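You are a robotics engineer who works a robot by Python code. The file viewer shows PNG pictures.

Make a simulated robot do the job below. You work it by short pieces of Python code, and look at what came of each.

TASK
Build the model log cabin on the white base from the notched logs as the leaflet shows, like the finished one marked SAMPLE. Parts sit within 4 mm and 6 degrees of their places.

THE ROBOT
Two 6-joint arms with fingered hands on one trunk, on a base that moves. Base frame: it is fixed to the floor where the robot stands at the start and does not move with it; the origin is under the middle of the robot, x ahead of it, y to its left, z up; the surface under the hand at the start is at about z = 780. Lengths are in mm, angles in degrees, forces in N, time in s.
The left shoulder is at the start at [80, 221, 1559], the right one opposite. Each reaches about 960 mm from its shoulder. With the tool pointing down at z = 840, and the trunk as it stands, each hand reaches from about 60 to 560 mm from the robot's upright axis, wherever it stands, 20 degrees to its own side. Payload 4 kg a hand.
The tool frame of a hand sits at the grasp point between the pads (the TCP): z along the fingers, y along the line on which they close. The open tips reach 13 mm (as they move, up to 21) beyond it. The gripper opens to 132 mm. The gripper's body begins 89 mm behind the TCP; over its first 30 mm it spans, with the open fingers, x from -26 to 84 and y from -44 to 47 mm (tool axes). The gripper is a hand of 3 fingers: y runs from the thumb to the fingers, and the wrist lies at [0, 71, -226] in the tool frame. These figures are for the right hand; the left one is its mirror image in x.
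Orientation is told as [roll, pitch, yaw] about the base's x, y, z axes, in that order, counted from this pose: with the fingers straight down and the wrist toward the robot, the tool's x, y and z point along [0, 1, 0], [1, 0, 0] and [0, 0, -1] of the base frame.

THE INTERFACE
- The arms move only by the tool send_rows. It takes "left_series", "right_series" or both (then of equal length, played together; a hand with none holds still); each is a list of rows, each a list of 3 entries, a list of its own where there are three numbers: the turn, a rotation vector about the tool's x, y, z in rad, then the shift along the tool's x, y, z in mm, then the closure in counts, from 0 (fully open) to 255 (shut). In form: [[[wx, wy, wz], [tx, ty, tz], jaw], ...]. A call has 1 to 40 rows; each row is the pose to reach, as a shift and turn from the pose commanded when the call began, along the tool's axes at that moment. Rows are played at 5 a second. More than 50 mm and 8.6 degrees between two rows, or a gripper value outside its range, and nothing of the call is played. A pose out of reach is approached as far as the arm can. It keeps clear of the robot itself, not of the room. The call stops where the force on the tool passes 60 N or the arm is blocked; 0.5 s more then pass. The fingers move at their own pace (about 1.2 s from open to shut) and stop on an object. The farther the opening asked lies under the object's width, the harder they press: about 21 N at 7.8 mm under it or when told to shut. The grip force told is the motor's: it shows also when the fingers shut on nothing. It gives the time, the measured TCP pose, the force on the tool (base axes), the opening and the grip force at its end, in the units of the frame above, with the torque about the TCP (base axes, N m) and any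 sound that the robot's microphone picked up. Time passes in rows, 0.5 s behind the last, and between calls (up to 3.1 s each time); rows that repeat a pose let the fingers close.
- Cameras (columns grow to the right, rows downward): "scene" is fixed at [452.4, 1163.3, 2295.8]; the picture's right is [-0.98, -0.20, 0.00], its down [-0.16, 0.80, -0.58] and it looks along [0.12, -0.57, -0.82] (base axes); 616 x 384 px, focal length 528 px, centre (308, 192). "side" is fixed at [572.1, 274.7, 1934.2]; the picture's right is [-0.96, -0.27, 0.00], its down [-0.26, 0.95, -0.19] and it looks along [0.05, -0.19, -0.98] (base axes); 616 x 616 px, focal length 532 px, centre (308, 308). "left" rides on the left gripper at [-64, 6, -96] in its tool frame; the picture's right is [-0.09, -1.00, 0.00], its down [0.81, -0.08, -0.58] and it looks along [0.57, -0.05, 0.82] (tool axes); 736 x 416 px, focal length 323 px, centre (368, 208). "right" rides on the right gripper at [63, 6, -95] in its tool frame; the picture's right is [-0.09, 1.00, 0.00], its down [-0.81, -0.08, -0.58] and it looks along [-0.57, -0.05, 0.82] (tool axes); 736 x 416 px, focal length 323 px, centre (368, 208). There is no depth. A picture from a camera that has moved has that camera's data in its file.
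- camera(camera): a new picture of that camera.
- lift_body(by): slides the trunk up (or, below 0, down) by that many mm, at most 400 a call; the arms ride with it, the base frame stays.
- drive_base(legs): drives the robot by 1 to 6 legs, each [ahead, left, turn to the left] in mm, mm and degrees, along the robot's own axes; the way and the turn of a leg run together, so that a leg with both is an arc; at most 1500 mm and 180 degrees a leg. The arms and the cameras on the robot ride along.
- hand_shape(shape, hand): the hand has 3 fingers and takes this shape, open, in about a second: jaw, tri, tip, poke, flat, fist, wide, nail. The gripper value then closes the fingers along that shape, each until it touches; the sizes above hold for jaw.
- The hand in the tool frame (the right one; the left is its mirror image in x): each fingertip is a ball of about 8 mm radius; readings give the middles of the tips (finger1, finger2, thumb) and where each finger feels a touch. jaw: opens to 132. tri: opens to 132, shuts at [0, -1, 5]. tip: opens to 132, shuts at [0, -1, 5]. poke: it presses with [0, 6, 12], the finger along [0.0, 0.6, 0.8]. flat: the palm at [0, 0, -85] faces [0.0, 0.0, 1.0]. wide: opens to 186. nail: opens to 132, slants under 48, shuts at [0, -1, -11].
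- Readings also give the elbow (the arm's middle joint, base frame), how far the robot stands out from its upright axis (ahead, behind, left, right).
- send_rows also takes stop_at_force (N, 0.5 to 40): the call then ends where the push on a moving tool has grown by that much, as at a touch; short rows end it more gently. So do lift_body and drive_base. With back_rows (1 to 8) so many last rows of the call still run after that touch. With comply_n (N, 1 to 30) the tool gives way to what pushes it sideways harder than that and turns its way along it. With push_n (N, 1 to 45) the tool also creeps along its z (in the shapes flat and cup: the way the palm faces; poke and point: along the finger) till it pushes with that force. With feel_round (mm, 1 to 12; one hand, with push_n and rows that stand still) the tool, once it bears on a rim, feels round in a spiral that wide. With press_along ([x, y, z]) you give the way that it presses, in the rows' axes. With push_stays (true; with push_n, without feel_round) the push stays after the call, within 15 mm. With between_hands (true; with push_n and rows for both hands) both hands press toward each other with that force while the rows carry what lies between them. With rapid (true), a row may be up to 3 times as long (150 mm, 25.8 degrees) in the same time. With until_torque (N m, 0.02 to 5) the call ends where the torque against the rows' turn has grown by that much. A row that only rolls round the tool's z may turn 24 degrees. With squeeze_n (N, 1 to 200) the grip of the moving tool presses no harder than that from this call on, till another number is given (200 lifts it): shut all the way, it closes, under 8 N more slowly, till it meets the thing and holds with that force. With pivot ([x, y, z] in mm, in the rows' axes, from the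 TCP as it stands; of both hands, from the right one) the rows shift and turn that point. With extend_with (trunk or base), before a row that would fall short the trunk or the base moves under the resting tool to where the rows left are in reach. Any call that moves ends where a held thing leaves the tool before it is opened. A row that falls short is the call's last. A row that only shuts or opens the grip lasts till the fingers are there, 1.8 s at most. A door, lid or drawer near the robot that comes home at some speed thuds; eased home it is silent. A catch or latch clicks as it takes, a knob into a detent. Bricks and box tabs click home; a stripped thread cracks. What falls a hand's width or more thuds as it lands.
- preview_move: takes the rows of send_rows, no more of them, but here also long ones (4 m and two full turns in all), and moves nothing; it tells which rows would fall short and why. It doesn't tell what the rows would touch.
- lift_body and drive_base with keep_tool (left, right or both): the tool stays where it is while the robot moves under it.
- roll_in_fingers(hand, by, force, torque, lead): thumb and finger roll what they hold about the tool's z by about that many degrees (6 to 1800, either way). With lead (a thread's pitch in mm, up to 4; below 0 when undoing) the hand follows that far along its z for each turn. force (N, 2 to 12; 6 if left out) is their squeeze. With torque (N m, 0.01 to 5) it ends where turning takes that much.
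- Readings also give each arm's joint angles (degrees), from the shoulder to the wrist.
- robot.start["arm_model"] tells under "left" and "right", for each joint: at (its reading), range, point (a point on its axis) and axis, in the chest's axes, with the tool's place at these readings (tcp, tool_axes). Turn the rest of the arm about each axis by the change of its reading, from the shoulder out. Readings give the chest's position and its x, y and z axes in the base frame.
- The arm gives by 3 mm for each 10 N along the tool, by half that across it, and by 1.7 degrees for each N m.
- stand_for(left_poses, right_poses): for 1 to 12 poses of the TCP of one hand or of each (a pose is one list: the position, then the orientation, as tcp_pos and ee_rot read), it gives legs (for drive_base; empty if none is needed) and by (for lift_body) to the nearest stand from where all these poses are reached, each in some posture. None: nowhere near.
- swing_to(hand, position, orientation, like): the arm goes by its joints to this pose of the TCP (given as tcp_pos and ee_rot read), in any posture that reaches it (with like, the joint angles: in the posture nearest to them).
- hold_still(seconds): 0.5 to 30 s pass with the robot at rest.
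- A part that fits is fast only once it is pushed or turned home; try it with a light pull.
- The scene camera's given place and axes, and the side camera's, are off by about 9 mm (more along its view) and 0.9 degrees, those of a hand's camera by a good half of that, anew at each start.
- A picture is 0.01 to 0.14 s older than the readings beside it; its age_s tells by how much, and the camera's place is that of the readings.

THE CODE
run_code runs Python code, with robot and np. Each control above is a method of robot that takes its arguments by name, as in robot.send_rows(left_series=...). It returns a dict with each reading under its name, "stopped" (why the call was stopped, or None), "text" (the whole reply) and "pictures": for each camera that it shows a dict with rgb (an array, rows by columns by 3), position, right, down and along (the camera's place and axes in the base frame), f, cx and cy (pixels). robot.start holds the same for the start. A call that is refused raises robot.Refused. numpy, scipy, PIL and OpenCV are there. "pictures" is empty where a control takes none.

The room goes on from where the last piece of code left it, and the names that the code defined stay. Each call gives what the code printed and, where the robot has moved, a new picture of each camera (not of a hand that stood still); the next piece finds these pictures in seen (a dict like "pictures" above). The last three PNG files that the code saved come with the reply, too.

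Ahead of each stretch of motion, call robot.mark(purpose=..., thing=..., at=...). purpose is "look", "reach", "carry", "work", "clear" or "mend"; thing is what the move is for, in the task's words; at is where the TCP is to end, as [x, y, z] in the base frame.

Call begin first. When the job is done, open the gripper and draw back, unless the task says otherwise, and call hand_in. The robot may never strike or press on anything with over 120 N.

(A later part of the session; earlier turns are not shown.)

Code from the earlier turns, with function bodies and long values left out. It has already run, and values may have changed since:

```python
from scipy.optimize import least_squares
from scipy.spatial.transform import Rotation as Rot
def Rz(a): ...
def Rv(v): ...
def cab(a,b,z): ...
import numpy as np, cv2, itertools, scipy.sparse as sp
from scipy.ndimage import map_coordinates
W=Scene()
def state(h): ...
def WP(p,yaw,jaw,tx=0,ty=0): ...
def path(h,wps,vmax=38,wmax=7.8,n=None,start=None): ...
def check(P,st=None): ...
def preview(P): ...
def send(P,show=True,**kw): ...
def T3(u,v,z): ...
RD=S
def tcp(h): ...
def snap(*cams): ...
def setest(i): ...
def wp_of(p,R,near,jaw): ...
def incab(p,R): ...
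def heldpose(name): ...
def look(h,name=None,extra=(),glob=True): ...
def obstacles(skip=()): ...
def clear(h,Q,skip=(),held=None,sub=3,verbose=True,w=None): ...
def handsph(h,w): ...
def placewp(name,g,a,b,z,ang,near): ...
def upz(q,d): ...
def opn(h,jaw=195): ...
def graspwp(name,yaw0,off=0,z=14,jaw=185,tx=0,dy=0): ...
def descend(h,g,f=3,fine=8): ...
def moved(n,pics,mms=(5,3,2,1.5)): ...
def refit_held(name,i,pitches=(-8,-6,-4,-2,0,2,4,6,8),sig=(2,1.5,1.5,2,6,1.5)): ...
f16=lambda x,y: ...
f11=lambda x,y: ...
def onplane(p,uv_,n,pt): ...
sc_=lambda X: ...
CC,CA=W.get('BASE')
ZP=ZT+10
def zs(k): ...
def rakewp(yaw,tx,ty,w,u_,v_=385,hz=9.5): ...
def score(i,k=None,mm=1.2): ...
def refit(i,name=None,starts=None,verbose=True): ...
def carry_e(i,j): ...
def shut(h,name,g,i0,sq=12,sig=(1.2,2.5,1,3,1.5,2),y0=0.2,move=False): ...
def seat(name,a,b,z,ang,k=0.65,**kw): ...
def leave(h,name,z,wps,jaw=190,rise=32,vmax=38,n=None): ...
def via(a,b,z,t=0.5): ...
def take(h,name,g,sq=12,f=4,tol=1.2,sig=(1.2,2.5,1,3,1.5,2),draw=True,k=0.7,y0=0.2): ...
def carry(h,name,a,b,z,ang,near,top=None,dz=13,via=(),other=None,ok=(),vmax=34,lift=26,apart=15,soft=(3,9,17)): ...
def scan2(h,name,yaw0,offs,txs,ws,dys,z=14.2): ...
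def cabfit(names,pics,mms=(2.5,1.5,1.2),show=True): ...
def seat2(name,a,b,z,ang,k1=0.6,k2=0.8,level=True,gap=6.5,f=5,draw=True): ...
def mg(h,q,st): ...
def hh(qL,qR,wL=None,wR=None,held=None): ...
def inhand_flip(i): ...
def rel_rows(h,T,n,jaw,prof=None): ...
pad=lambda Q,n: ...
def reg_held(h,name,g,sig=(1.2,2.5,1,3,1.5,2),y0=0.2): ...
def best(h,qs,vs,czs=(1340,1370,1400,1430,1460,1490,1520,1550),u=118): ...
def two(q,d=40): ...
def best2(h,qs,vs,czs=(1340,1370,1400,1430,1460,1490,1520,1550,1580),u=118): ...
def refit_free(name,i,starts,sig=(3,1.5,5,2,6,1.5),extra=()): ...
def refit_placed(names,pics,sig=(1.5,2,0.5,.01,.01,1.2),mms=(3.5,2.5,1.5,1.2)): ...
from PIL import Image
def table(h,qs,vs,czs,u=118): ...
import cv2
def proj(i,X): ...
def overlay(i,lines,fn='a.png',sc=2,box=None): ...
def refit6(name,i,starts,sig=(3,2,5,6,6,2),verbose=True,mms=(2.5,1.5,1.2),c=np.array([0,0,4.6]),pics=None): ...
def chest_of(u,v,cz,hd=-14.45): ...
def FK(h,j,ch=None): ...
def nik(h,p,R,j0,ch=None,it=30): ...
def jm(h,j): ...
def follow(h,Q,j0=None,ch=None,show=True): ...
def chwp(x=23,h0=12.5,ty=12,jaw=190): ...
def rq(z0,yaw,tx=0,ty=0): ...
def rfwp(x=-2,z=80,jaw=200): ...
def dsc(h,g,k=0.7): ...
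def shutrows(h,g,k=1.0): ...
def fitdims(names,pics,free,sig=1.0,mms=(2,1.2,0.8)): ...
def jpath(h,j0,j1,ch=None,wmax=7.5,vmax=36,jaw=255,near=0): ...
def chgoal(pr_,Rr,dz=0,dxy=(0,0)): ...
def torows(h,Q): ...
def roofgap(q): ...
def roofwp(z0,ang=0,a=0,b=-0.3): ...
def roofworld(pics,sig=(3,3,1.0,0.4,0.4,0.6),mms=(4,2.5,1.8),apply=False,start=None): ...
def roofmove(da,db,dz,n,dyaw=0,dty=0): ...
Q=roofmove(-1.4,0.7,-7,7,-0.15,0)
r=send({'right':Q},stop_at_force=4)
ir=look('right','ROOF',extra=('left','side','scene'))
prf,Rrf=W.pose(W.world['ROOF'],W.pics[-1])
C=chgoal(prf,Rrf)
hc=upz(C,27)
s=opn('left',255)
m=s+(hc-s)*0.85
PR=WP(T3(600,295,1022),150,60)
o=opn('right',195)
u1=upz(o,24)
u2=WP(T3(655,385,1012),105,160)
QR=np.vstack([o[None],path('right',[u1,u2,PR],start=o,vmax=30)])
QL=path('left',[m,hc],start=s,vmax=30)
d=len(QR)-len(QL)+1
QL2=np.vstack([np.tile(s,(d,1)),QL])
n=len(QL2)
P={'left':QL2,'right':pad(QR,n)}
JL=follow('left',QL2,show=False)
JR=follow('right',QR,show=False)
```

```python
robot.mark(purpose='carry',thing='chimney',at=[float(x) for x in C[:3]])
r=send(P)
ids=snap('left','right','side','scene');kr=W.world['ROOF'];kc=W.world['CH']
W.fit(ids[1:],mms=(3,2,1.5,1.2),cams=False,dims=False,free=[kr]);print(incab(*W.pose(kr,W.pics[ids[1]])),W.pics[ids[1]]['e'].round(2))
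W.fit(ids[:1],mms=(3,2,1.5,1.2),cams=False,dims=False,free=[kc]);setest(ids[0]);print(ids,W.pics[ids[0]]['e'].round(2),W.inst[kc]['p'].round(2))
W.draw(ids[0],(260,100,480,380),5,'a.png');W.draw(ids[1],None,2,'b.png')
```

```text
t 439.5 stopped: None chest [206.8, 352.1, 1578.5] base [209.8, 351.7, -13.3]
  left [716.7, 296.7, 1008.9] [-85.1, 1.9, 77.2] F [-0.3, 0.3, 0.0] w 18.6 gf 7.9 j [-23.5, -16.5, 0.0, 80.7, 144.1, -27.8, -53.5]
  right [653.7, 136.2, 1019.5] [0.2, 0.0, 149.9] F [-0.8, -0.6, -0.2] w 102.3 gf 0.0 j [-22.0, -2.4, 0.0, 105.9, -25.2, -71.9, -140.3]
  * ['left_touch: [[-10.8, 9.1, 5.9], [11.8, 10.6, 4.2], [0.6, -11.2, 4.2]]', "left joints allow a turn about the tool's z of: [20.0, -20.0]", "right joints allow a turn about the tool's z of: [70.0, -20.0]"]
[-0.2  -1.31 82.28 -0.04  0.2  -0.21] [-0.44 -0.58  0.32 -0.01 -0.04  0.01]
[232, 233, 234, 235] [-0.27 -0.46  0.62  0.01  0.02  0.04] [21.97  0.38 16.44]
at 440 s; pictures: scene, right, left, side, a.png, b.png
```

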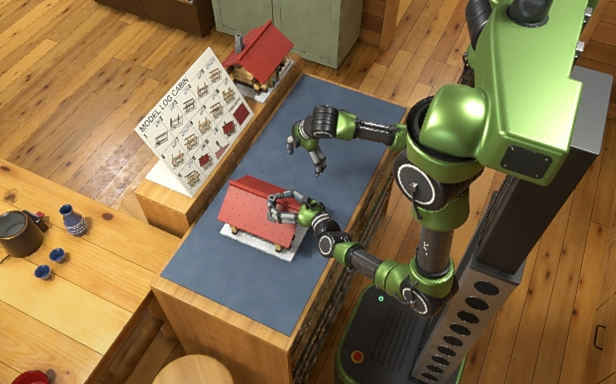

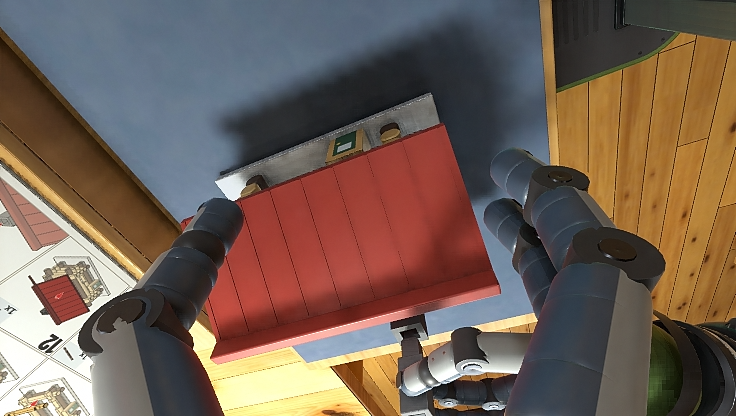

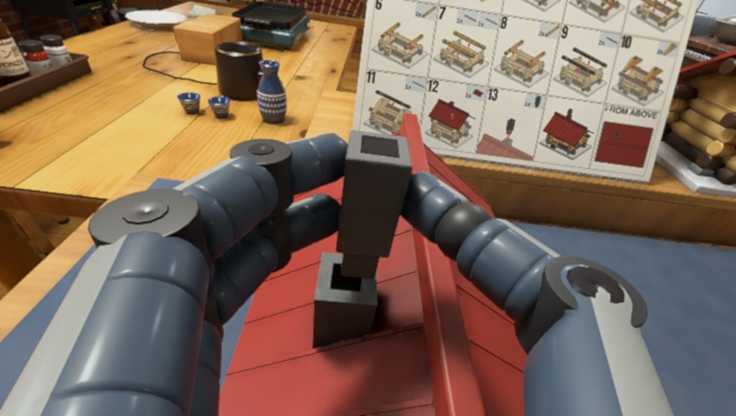

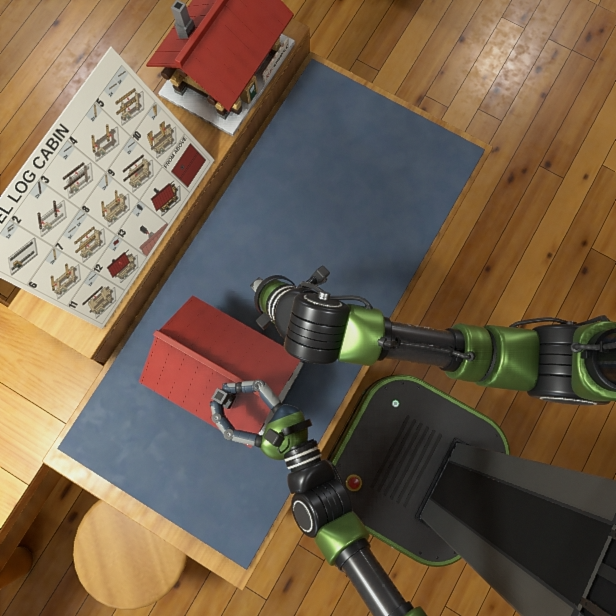

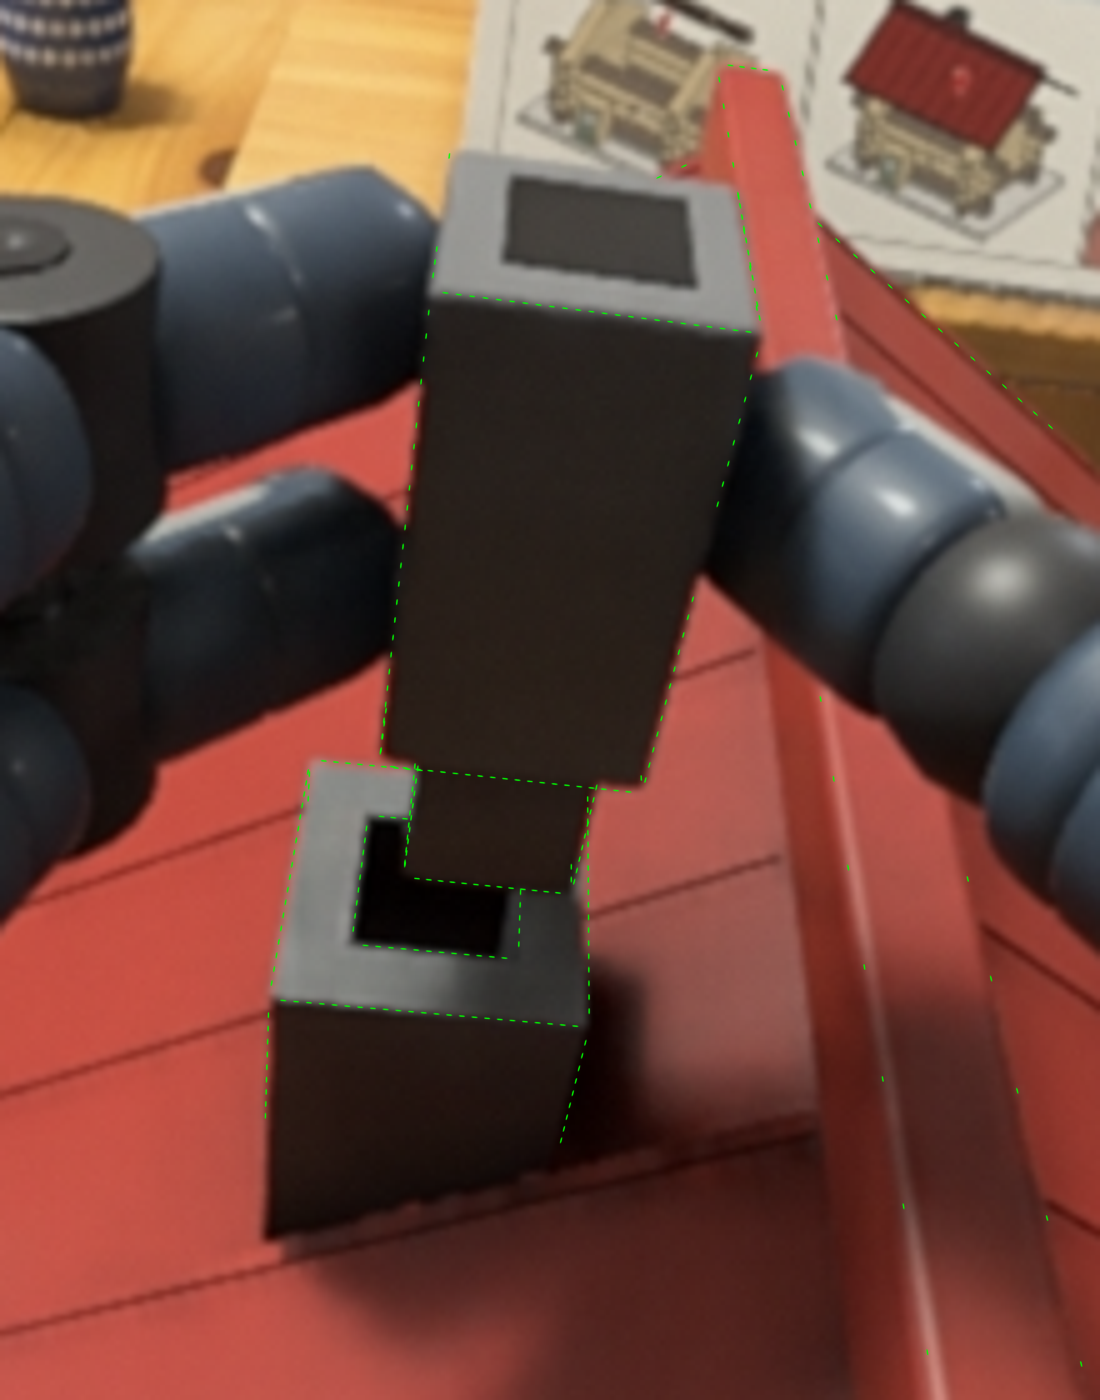

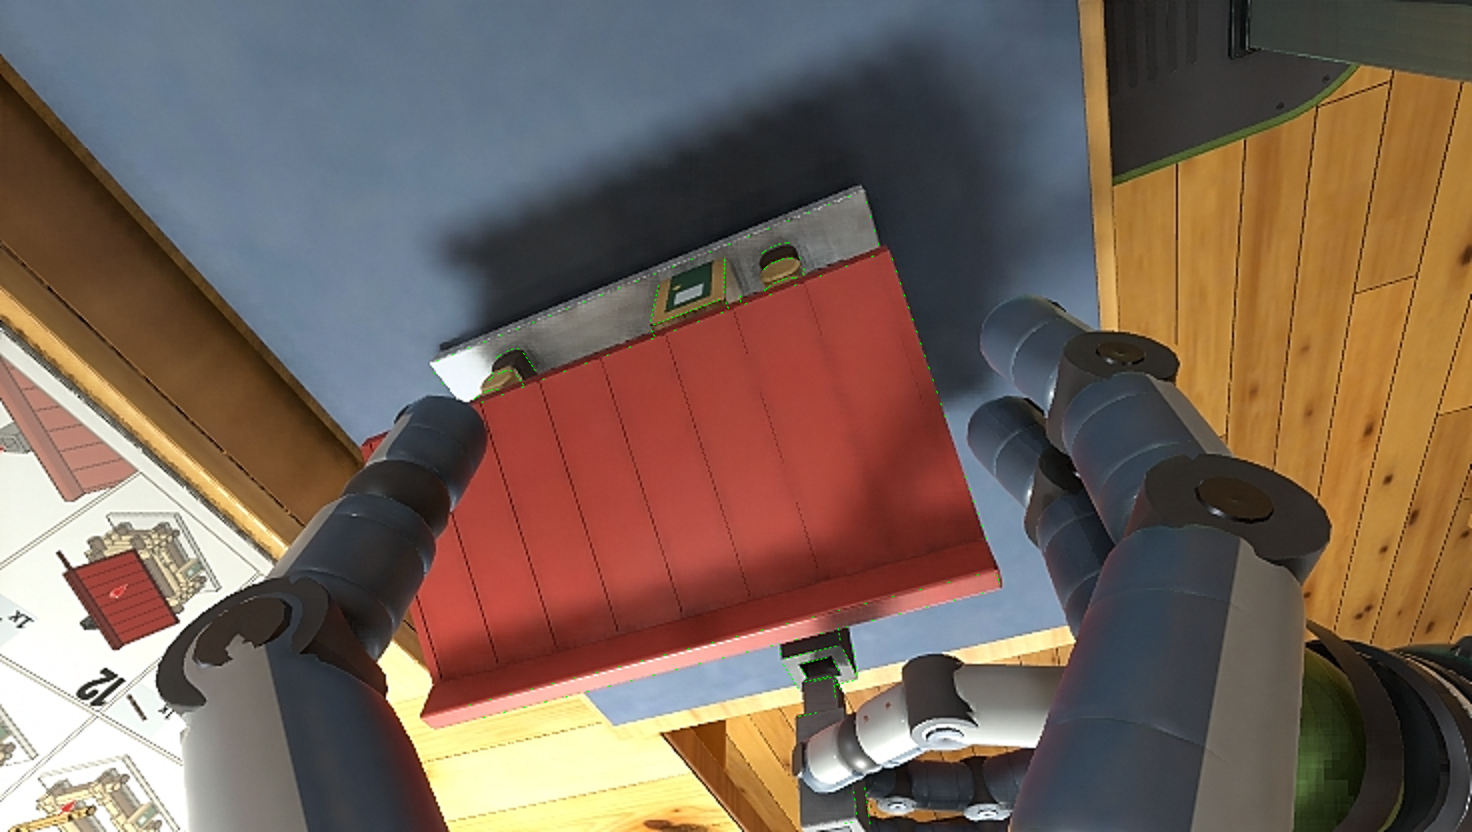

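```python
from scipy.ndimage import gaussian_filter
def sq(h,z): return [((-h,-h,z),(h,-h,z)),((h,-h,z),(h,h,z)),((h,h,z),(-h,h,z)),((-h,h,z),(-h,-h,z))]
def vt(h,z0,z1): return [((sx*h,sy*h,z0),(sx*h,sy*h,z1)) for sx in(-1,1) for sy in(-1,1)]
def hitbox(o,X,lo,hi):
    d=X-o;t0=(np.array(lo)-o)/d;t1=(np.array(hi)-o)/d;a=np.minimum(t0,t1).max(1);b=np.maximum(t0,t1).min(1);return (a<b)&(a<1-0.6/np.linalg.norm(d,axis=1))&(b>0)
def pegfit(pl,prr,fn='a.png',verbose=True,x0=None):
    """peg tip in the socket's frame (origin: middle of the hole's mouth)"""
    d=W.dims();kr=W.world['ROOF'];p_,Rr=W.pose(kr,W.pics[pl]);S0=p_+Rr@[d['ka'],d['kb'],d['kz']]
    I=W.inst[W.world['CH']]
    if I['mode']=='held':pt_,Rt=W.tool(W.pics[pl],'left');pc_,Rc=pt_+Rt@I['p'],Rt@I['R']
    else:pc_,Rc=I['p'],I['R']
    Rc2=Rc@np.array([[0,0,-1.],[0,1,0],[1,0,0]]).T;tip=pc_+Rc@[-d['cq'],0,d['cw']]
    xi=np.r_[Rr.T@(tip-S0),np.degrees(Rot.from_matrix(Rr.T@Rc2).as_rotvec()),0,0,0,0,0,0];x=xi.copy() if x0 is None else np.r_[x0,np.zeros(6)]
    kw,kh,cw,cp,cq,cl=d['kw'],d['kh'],d['cw'],d['cp'],d['cq'],d['cl']
    ES=sq(kw,0)+sq(kh,0)+vt(kw,0,-9);EC=sq(cp,0)+vt(cp,0,cq)+sq(cw,cq)+vt(cw,cq,cq+cl)+sq(cw,cq+cl)
    def wpts(x,X,isC,c):
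        Y=np.where(isC[:,None],X@Rv(np.radians(x[3:6])).T+x[:3],X)+x[6+3*c:9+3*c];return S0+Y@Rr.T
    X=[];D=[];isC=[]
    for E,f_ in((ES,False),(EC,True)):
        for a,b in E:
            a,b=np.array(a,float),np.array(b,float);L=np.linalg.norm(b-a)
            for t in np.arange(1.2,L-1.1,0.7):X.append(a+(b-a)*t/L);D.append((b-a)/L);isC.append(f_)
    X,D,isC=np.array(X),np.array(D),np.array(isC);pics=[pl,prr];ims=[gaussian_filter((W.pics[i]['rgb']/255.),(0.6,0.6,0)) for i in pics]
    pt_,Rt=W.tool(W.pics[pl],'left');HS=handsph('left',RD['left_grip_width'])[:75];HC=pt_+HS[:,:3]@Rt.T
    for rng in(3,2,1.3,1.0):
        M=[]
        for c,i in enumerate(pics):
            o=W.campose(W.pics[i])[0];Pw=wpts(x,X,isC,c);os_=Rr.T@(o-S0)-x[6+3*c:9+3*c];Ps=(Pw-S0)@Rr-x[6+3*c:9+3*c];G=Rv(np.radians(x[3:6]));oc=G.T@(os_-x[:3]);Pc=(Ps-x[:3])@G
            occ=hitbox(os_,Ps,(-kw,-kw,-40),(kw,kw,-0.05))|hitbox(oc,Pc,(-cp,-cp,0),(cp,cp,cq))|hitbox(oc,Pc,(-cw,-cw,cq),(cw,cw,cq+cl))|hitbox(os_,Ps,(-80,-46.2,-10),(170,-34.2,8.8))|(Ps[:,2]<-0.5)&isC
            dv_=Pw-o;L=np.linalg.norm(dv_,axis=1);un=dv_/L[:,None];tt=(HC-o)@un.T;dd=np.sqrt(np.maximum(0,((HC-o)**2).sum(1)[:,None]-tt**2));occ|=((dd<HS[:,3:4]+1.5)&(tt<L[None]+9)).any(0)
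            u0=proj(i,Pw);u1=proj(i,wpts(x,X+0.5*D,isC,c));tg=u1-u0;tg/=np.linalg.norm(tg,axis=1)[:,None];nr=np.c_[-tg[:,1],tg[:,0]];ss=np.arange(-rng-1,rng+1.01,0.25)
            prof=np.stack([map_coordinates(ims[c][...,k],[u0[:,1:2]+nr[:,1:2]*ss,u0[:,0:1]+nr[:,0:1]*ss],order=3,mode='nearest') for k in range(3)],-1)
            gr=np.linalg.norm(prof[:,4:]-prof[:,:-4],axis=2);s2=ss[2:-2];k=gr[:,1:-1].argmax(1)+1;n_=np.arange(len(k));a_,b_,c_=gr[n_,k-1],gr[n_,k],gr[n_,k+1]
            off=s2[k]+0.25*0.5*(a_-c_)/np.minimum(a_-2*b_+c_,-1e-9);ok=~occ&(b_>0.025)&(b_>=a_)&(b_>=c_)&(u0[:,1]<412)
            M.append((ok,u0+nr*off[:,None],nr,np.minimum(1,b_/0.08)))
        def res(x):
            out=[]
            for c,i in enumerate(pics):
                ok,m,nr,w=M[c];out.append(((proj(i,wpts(x,X[ok],isC[ok],c))-m[ok])*nr[ok]).sum(1)*w[ok]/0.5)
            return np.r_[np.concatenate(out),(x-xi)/[3,3,3,1.0,1.0,1.0,.7,.7,.7,.7,.7,.7]]
        s_=least_squares(res,x,loss='cauchy',f_scale=1.2);x=s_.x
    sd=np.sqrt(np.diag(np.linalg.inv(s_.jac.T@s_.jac)))
    if verbose:print('start',xi[:6].round(2),'\nfit  ',x[:6].round(2),'sd',sd[:6].round(2),'shifts',x[6:].round(1),[int(m[0].sum()) for m in M])
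    out=[]
    for c,i in enumerate(pics):
        cu=proj(i,S0+Rr@[0,0,12])[0].astype(int);hw,hh_,sc=((50,75,8),(33,50,12))[c];x0_,y0_=cu[0]-hw,min(cu[1]-hh_,416-2*hh_)
        im=W.pics[i]['rgb'][y0_:y0_+2*hh_,x0_:x0_+2*hw];im=(255*(im/255.)**0.6).astype(np.uint8);im=cv2.resize(im,None,fx=sc,fy=sc,interpolation=cv2.INTER_CUBIC).copy();ok=M[c][0]
        for p in (proj(i,wpts(x,X[ok],isC[ok],c))-[x0_,y0_]+0.5)*sc-0.5:cv2.circle(im,(int(round(p[0])),int(round(p[1]))),1,(0,255,0),-1)
        out.append(im[::-1,::-1] if c else im)
    Image.fromarray(np.hstack(out)).save(fn);return x[:6]
xp=pegfit(232,233)
```

```text
start [-1.09 -3.46 10.36  0.77  0.73  0.01] 
fit   [-1.21 -3.56 10.34  0.82  1.24  0.01] sd [0.07 0.06 0.1  0.06 0.08 0.18] shifts [ 0.6  0.3 -0.5  0.6  1.  -1.4] [397, 379]
at 440 s; pictures: a.png
```

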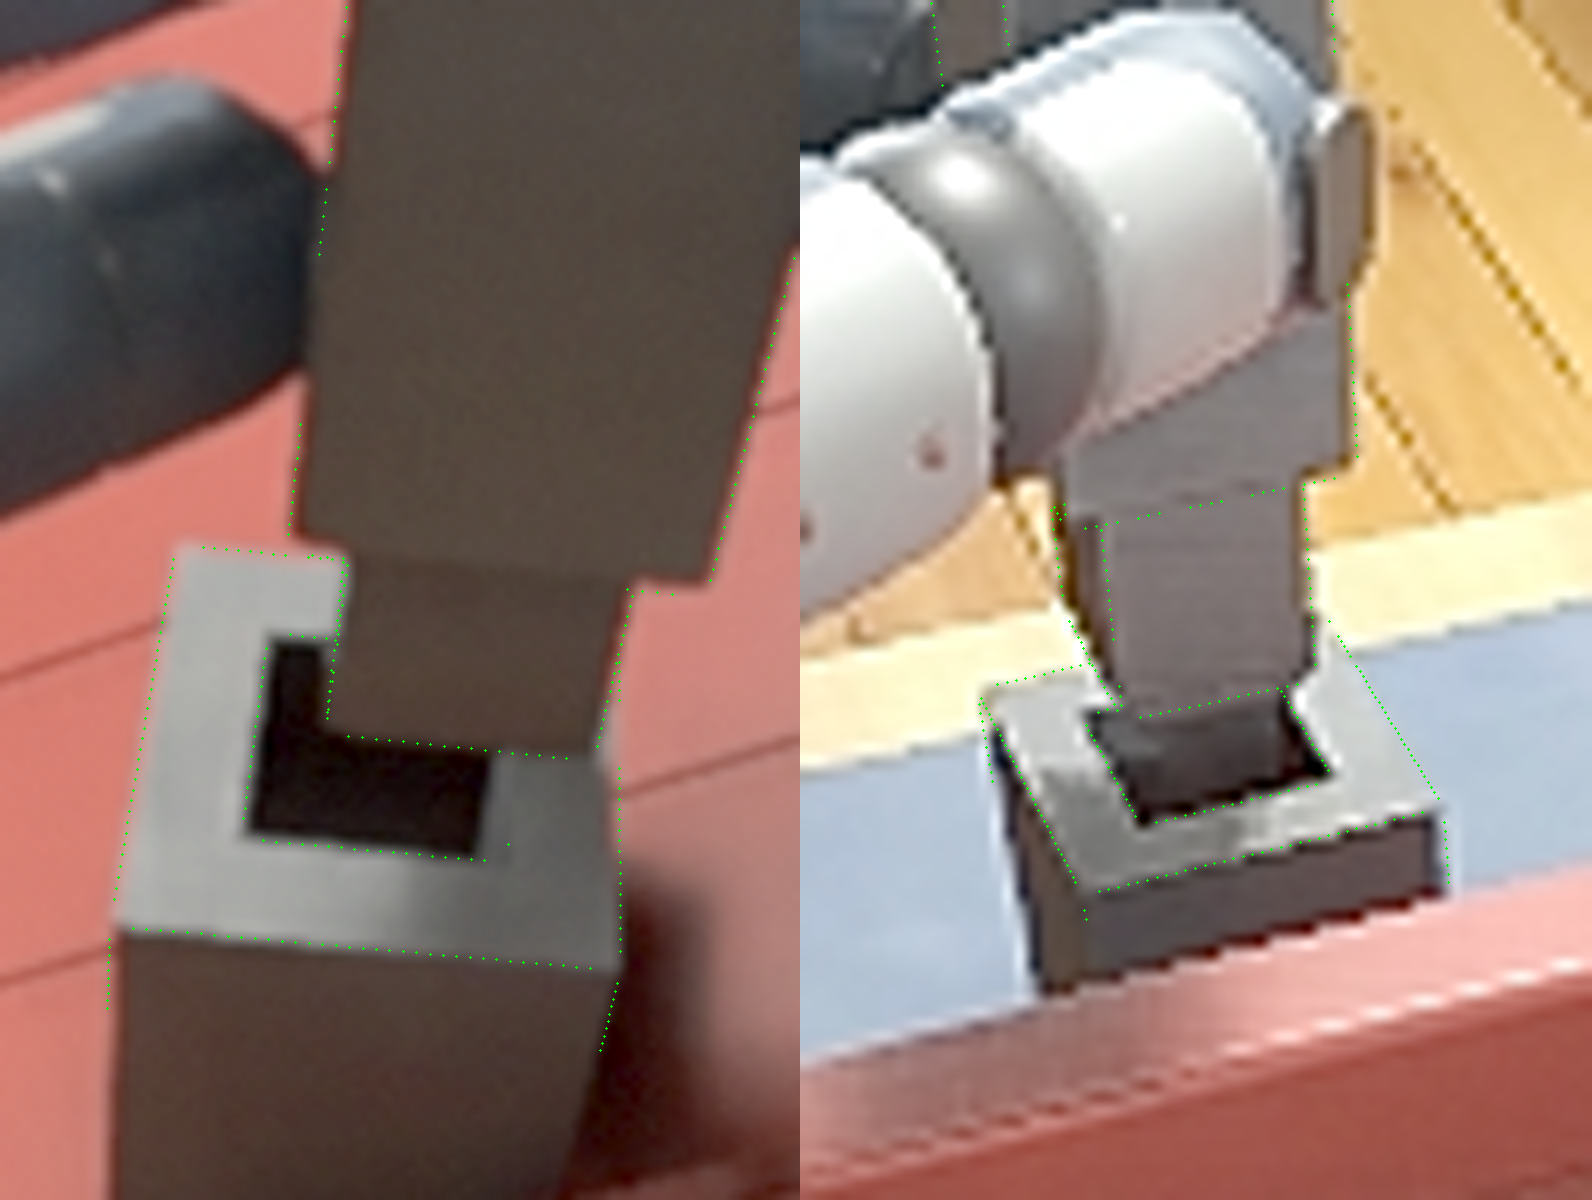

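```python
def peggoal(x,z,k=1.0,kr=1.0,aim=(0,0)):
    d=W.dims();p_,Rr=W.pose(W.world['ROOF'],W.pics[-1]);pt_,Rt=tcp('left');pc_,Rc=heldpose('CH');tip=pc_+Rc@[-d['cq'],0,d['cw']]
    G=Rr@Rv(-kr*np.radians(x[3:6]))@Rr.T;dp=Rr@[k*(aim[0]-x[0]),k*(aim[1]-x[1]),z-x[2]]
    return wp_of(tip+dp+G@(pt_-tip),G@Rt,76.6,255)
def pegrows(g,n,nl=2):
    s=opn('left',255);Q=np.array([s+(g-s)*(i+1)/n for i in range(n)])
    for i in range(n):Q[i,[0,1,3,4,5]]=(s+(g-s)*min(1,(i+1)/nl))[[0,1,3,4,5]]
    return Q
def peglook(x0=None):
    ids=snap('left','right');kc=W.world['CH']
    W.fit(ids[1:],mms=(2,1.5,1.2),cams=False,dims=False,free=[]);W.fit(ids[:1],mms=(2.5,1.5,1.2),cams=False,dims=False,free=[kc]);setest(ids[0])
    print(ids,W.pics[ids[0]]['e'][:3].round(2),W.pics[ids[1]]['e'][:3].round(2),W.inst[kc]['p'].round(2));return pegfit(*ids,x0=x0)
g=peggoal(xp,2.5,kr=0.8);print((g-state('left')).round(2))
r=send({'left':pegrows(g,4,3)},stop_at_force=3)
xp=peglook()
```

```text
[ 1.42  3.76 -7.94 -0.04  0.67 -0.98  0.  ]
t 440.9 stopped: None chest [206.8, 352.1, 1578.5] base [209.8, 351.7, -13.3]
  left [718.7, 300.5, 1001.4] [-86.2, 2.5, 77.1] F [0.4, 0.2, 0.0] w 18.6 gf 7.9 j [-22.0, -15.5, 0.0, 77.5, 145.0, -31.4, -55.4]
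  right [653.6, 136.4, 1019.8] [0.2, 0.0, 149.9] F [0.1, 1.0, 1.1] w 102.3 gf 0.1 j [-22.1, -2.4, 0.0, 105.9, -25.2, -72.0, -140.3]
  * ['left_touch: [[-11.2, 8.5, 4.8], [12.8, 10.2, 4.3], [0.7, -10.8, 3.7]]', "left joints allow a turn about the tool's z of: [20.0, -20.0]"]
[236, 237] [0.45 0.43 1.35] [-0.56 -0.36  0.24] [21.61  0.25 16.66]
start [ 1.54  1.57  3.75  0.05 -1.12 -0.23] 
fit   [ 1.43  1.61  3.33  0.25  0.1  -0.14] sd [0.08 0.06 0.11 0.06 0.08 0.19] shifts [ 0.6  0.2 -0.6  0.5  1.4 -1.7] [381, 416]
at 441 s; pictures: scene, left, side, a.png
```

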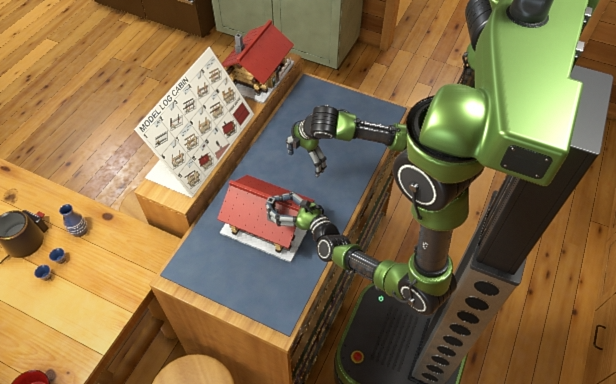

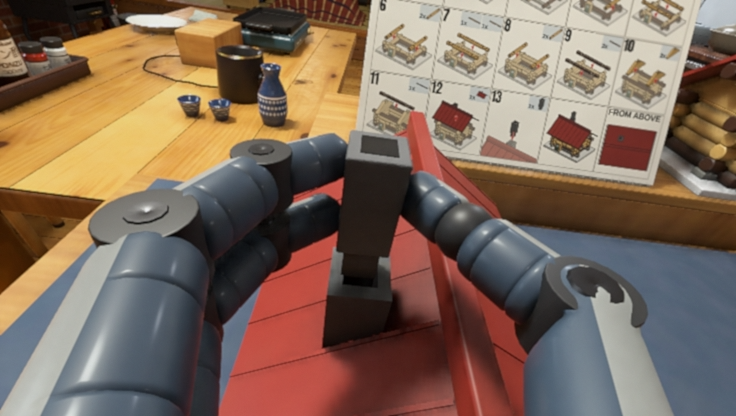

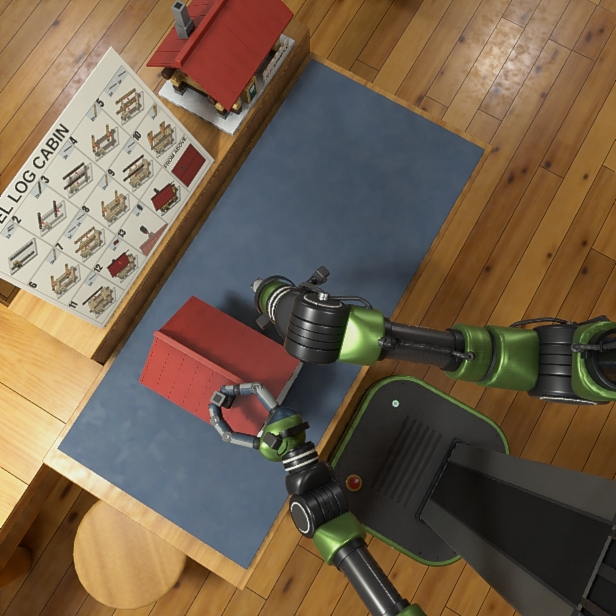

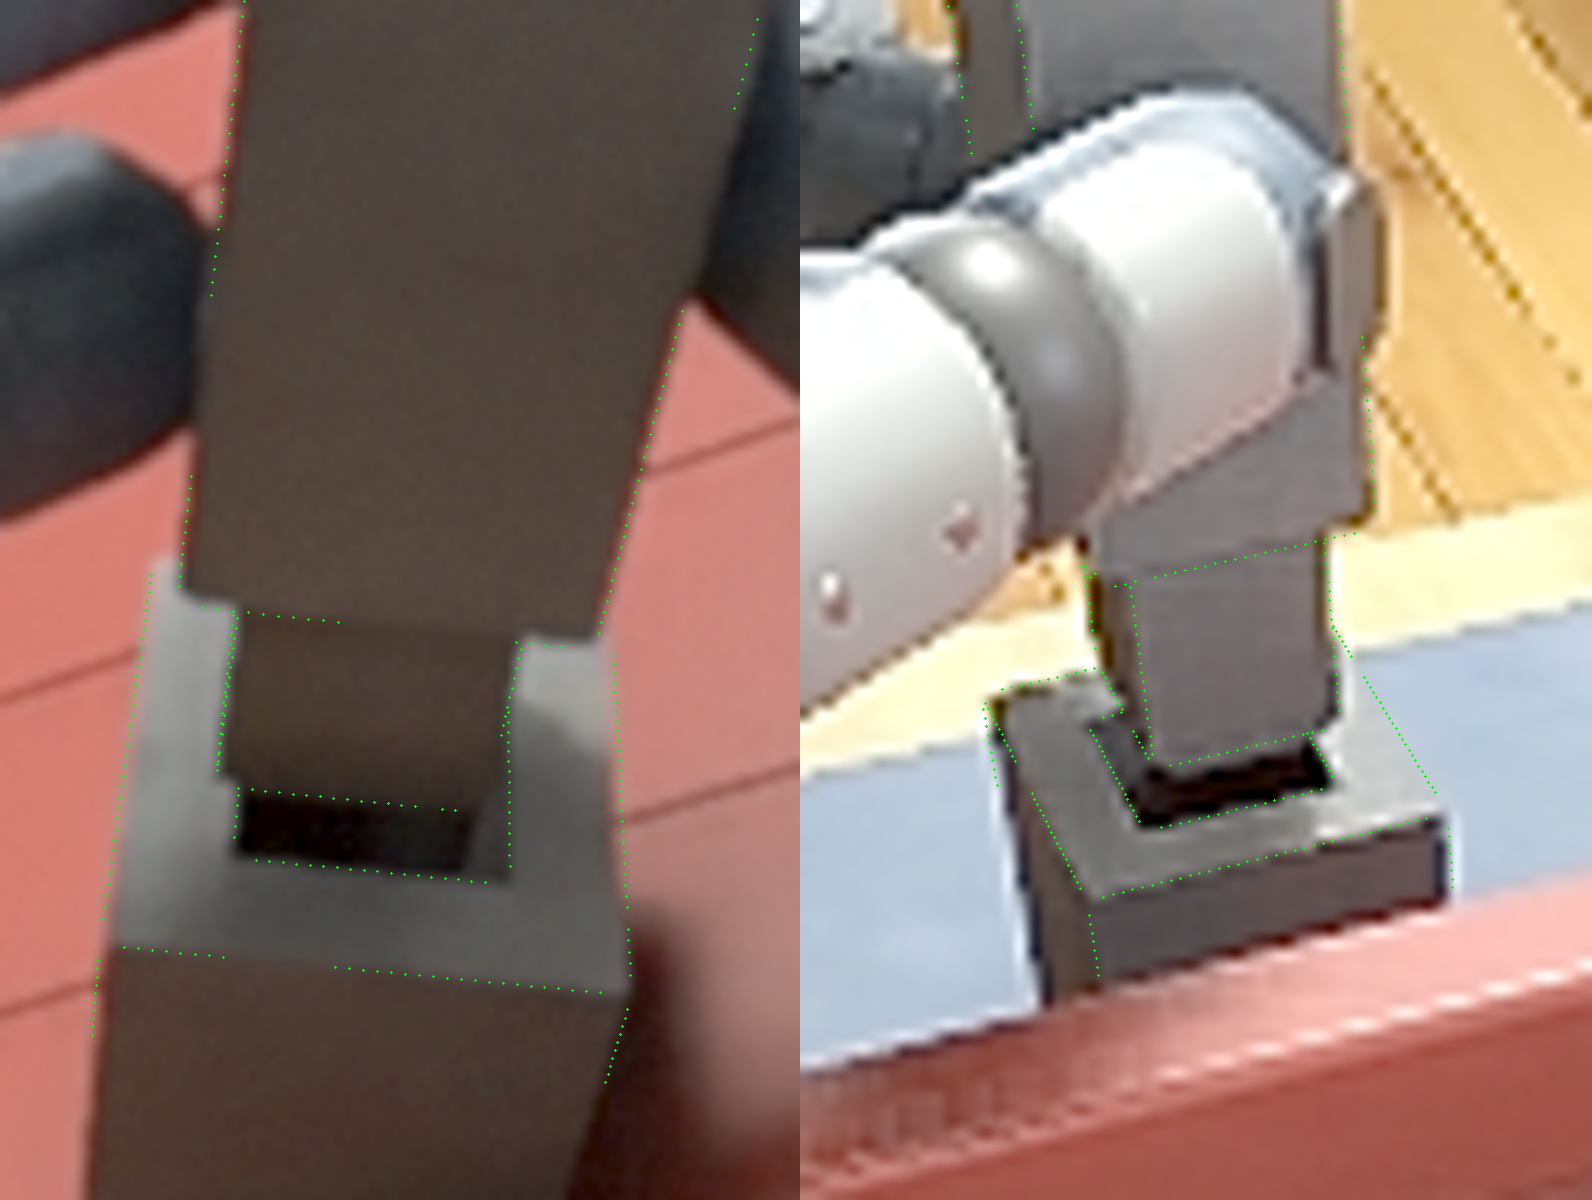

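```python
g=peggoal(xp,1.7,k=0.55,kr=0);print((g-state('left')).round(2))
r=send({'left':pegrows(g,2,2)},stop_at_force=3)
xp=peglook()
```

```text
[-0.98 -0.68 -1.62 -0.   -0.   -0.    0.  ]
t 441.7 stopped: None chest [206.7, 352.1, 1578.5] base [209.8, 351.7, -13.3]
  left [718.0, 299.9, 1000.8] [-86.2, 2.3, 77.2] F [0.1, -0.3, -0.6] w 18.6 gf 8.4 j [-22.2, -15.5, 0.0, 77.3, 145.5, -31.5, -55.9]
  right [653.6, 136.4, 1019.8] [0.2, 0.0, 149.9] F [-0.3, 0.4, 0.3] w 102.3 gf 0.1 j [-22.1, -2.4, 0.0, 105.9, -25.2, -72.0, -140.3]
  * ['left_touch: [[-10.0, 9.4, 4.9], [11.5, 9.8, 3.7], [-0.2, -11.3, 3.7]]', "left joints allow a turn about the tool's z of: [20.0, -20.0]"]
[238, 239] [0.53 0.39 0.86] [-0.43 -0.51  0.31] [21.58  0.25 16.7 ]
start [ 1.14  0.97  2.29  0.23 -1.17 -0.17] 
fit   [ 0.38  1.1   2.6   0.37  0.08 -0.2 ] sd [0.09 0.06 0.11 0.06 0.08 0.18] shifts [ 1.2  0.1 -1.3  0.9  2.  -2.1] [374, 404]
at 442 s; pictures: scene, side, a.png
```

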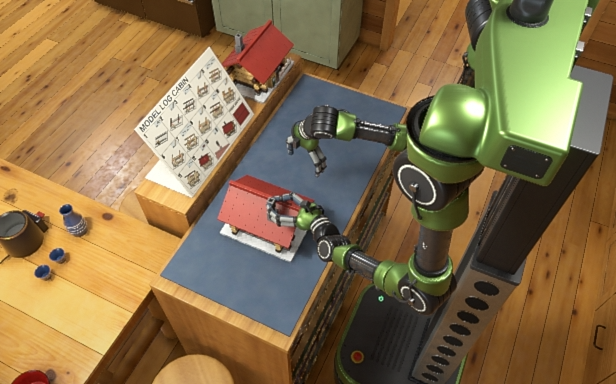

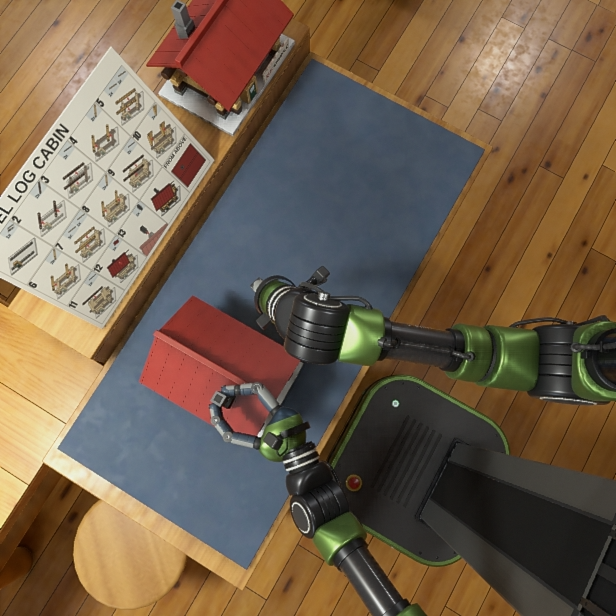

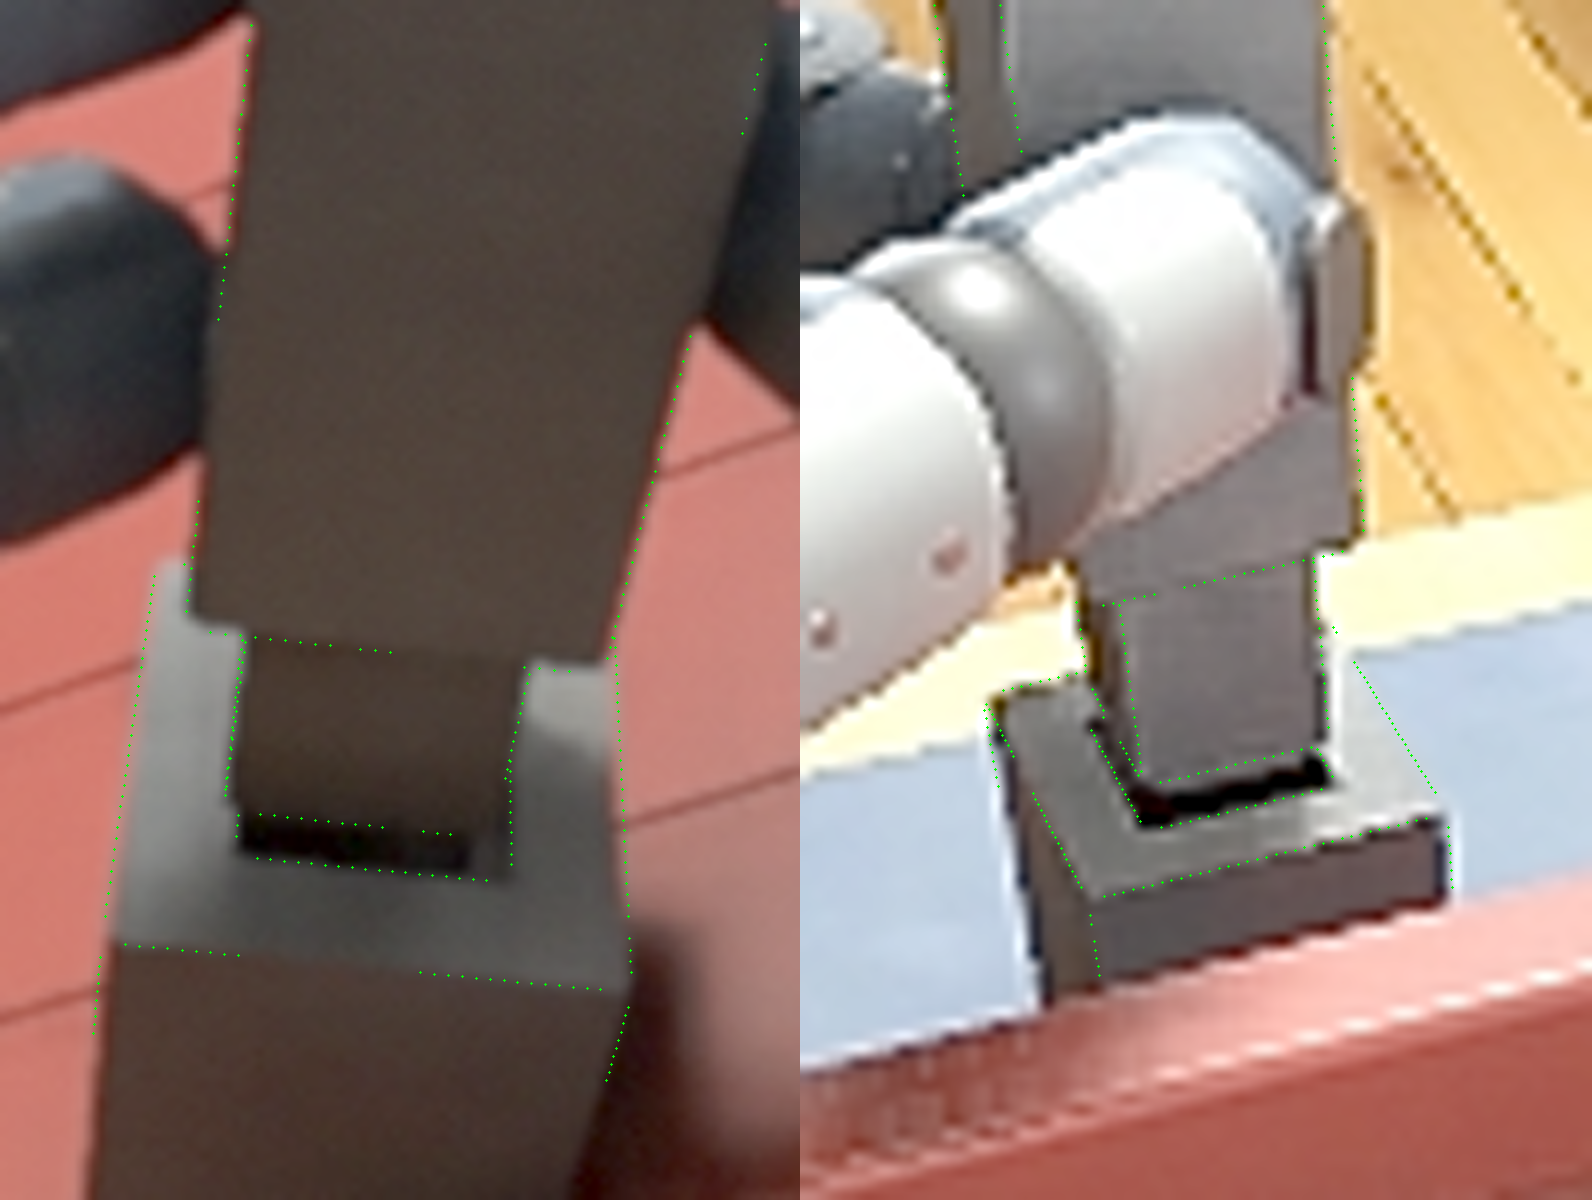

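```python
g=peggoal(xp,0.9,k=0.9,kr=0);print((g-state('left')).round(2))
r=send({'left':pegrows(g,2,1)},stop_at_force=3)
xp=peglook()
```

```text
[-0.57 -0.89 -1.69  0.   -0.   -0.    0.  ]
t 442.7 stopped: None chest [206.7, 352.1, 1578.5] base [209.8, 351.7, -13.3]
  left [716.0, 300.4, 997.6] [-86.2, 2.3, 77.2] F [0.1, -0.7, 0.9] w 18.6 gf 7.6 j [-22.3, -15.4, 0.0, 76.8, 146.0, -31.7, -56.4]
  right [653.6, 136.5, 1019.8] [0.2, 0.0, 149.9] F [-0.4, -0.4, 0.4] w 102.3 gf 0.1 j [-22.1, -2.4, 0.0, 105.9, -25.2, -72.0, -140.3]
  * ['left_touch: [[-10.7, 9.0, 5.2], [12.5, 9.5, 4.0], [-0.4, -11.4, 4.0]]', "left joints allow a turn about the tool's z of: [20.0, -20.0]"]
[240, 241] [ 1.45 -0.11  1.21] [-0.37 -0.43  0.2 ] [21.6   0.24 16.75]
start [ 1.29  0.5   0.45  0.16 -1.23 -0.19] 
fit   [ 0.2   0.62  0.95  0.36  0.26 -0.2 ] sd [0.09 0.06 0.11 0.06 0.09 0.18] shifts [ 1.3  0.1 -1.5  0.9  1.5 -1.9] [361, 411]
at 443 s; pictures: scene, side, a.png
```

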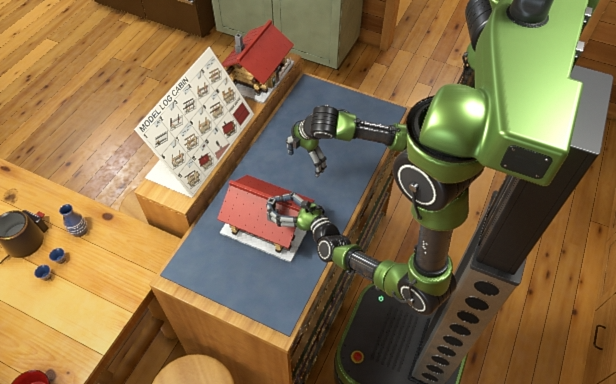

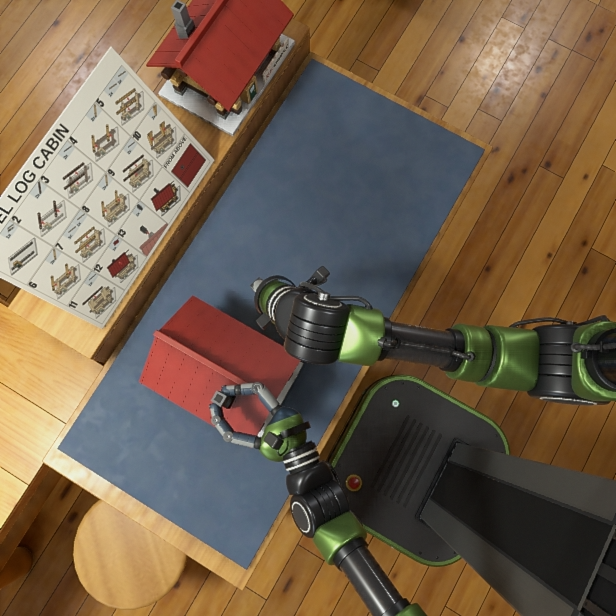

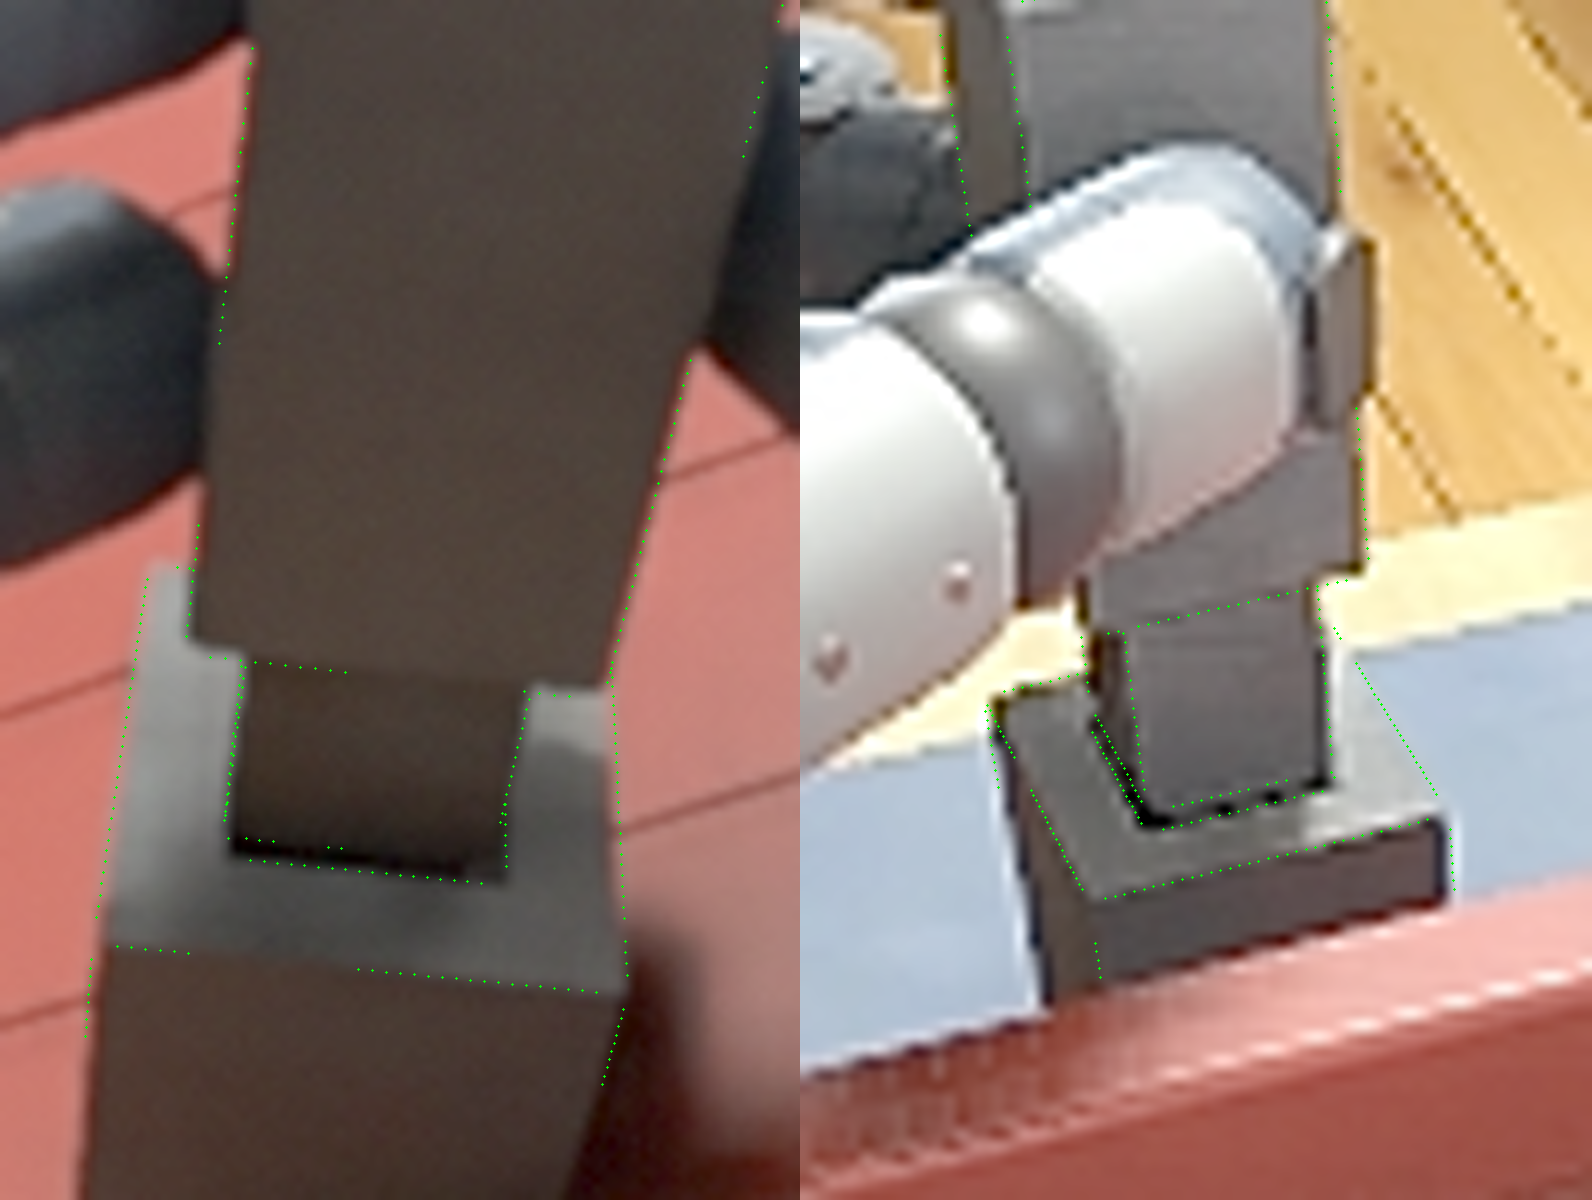

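```python
g=peggoal(xp,-4,k=1.0,kr=0,aim=(0,-0.25));s=opn('left',255);print((g-s).round(2))
Q=np.tile(g,(6,1));Q[:,2]=s[2]-np.array([0,0.4,1.2,2.2,3.5,5.0])
robot.mark(purpose='work',thing='chimney (peg into the socket)',at=[float(x) for x in upz(g,-12)[:3]])
r=send({'left':Q},stop_at_force=3)
xp=peglook()
```

```text
[-0.42 -0.81 -4.95  0.   -0.   -0.    0.  ]
t 444.5 stopped: None chest [206.7, 352.1, 1578.5] base [209.8, 351.7, -13.3]
  left [715.8, 299.1, 993.0] [-86.2, 2.3, 77.2] F [-0.3, -0.3, 0.0] w 18.6 gf 8.2 j [-22.7, -14.8, 0.0, 75.3, 147.5, -32.4, -58.0]
  right [653.6, 136.4, 1019.8] [0.2, 0.0, 149.9] F [0.3, 0.1, 0.1] w 102.3 gf 0.1 j [-22.1, -2.4, 0.0, 105.9, -25.2, -72.0, -140.3]
  * ['left_touch: [[-10.5, 8.2, 4.7], [11.7, 10.6, 3.8], [0.0, -10.4, 3.7]]', "left joints allow a turn about the tool's z of: [20.0, -20.0]"]
[242, 243] [ 0.75 -0.15  1.03] [-0.66 -0.31  0.2 ] [21.53  0.49 16.69]
start [-0.04 -0.31 -5.03  0.56 -1.34  0.08] 
fit   [-0.34 -0.34 -4.33  0.62 -0.28  0.08] sd [0.11 0.09 0.12 0.09 0.1  0.2 ] shifts [ 0.9  0.1 -1.7  1.   3.5 -3.2] [308, 306]
at 444 s; pictures: scene, left, side, a.png
```

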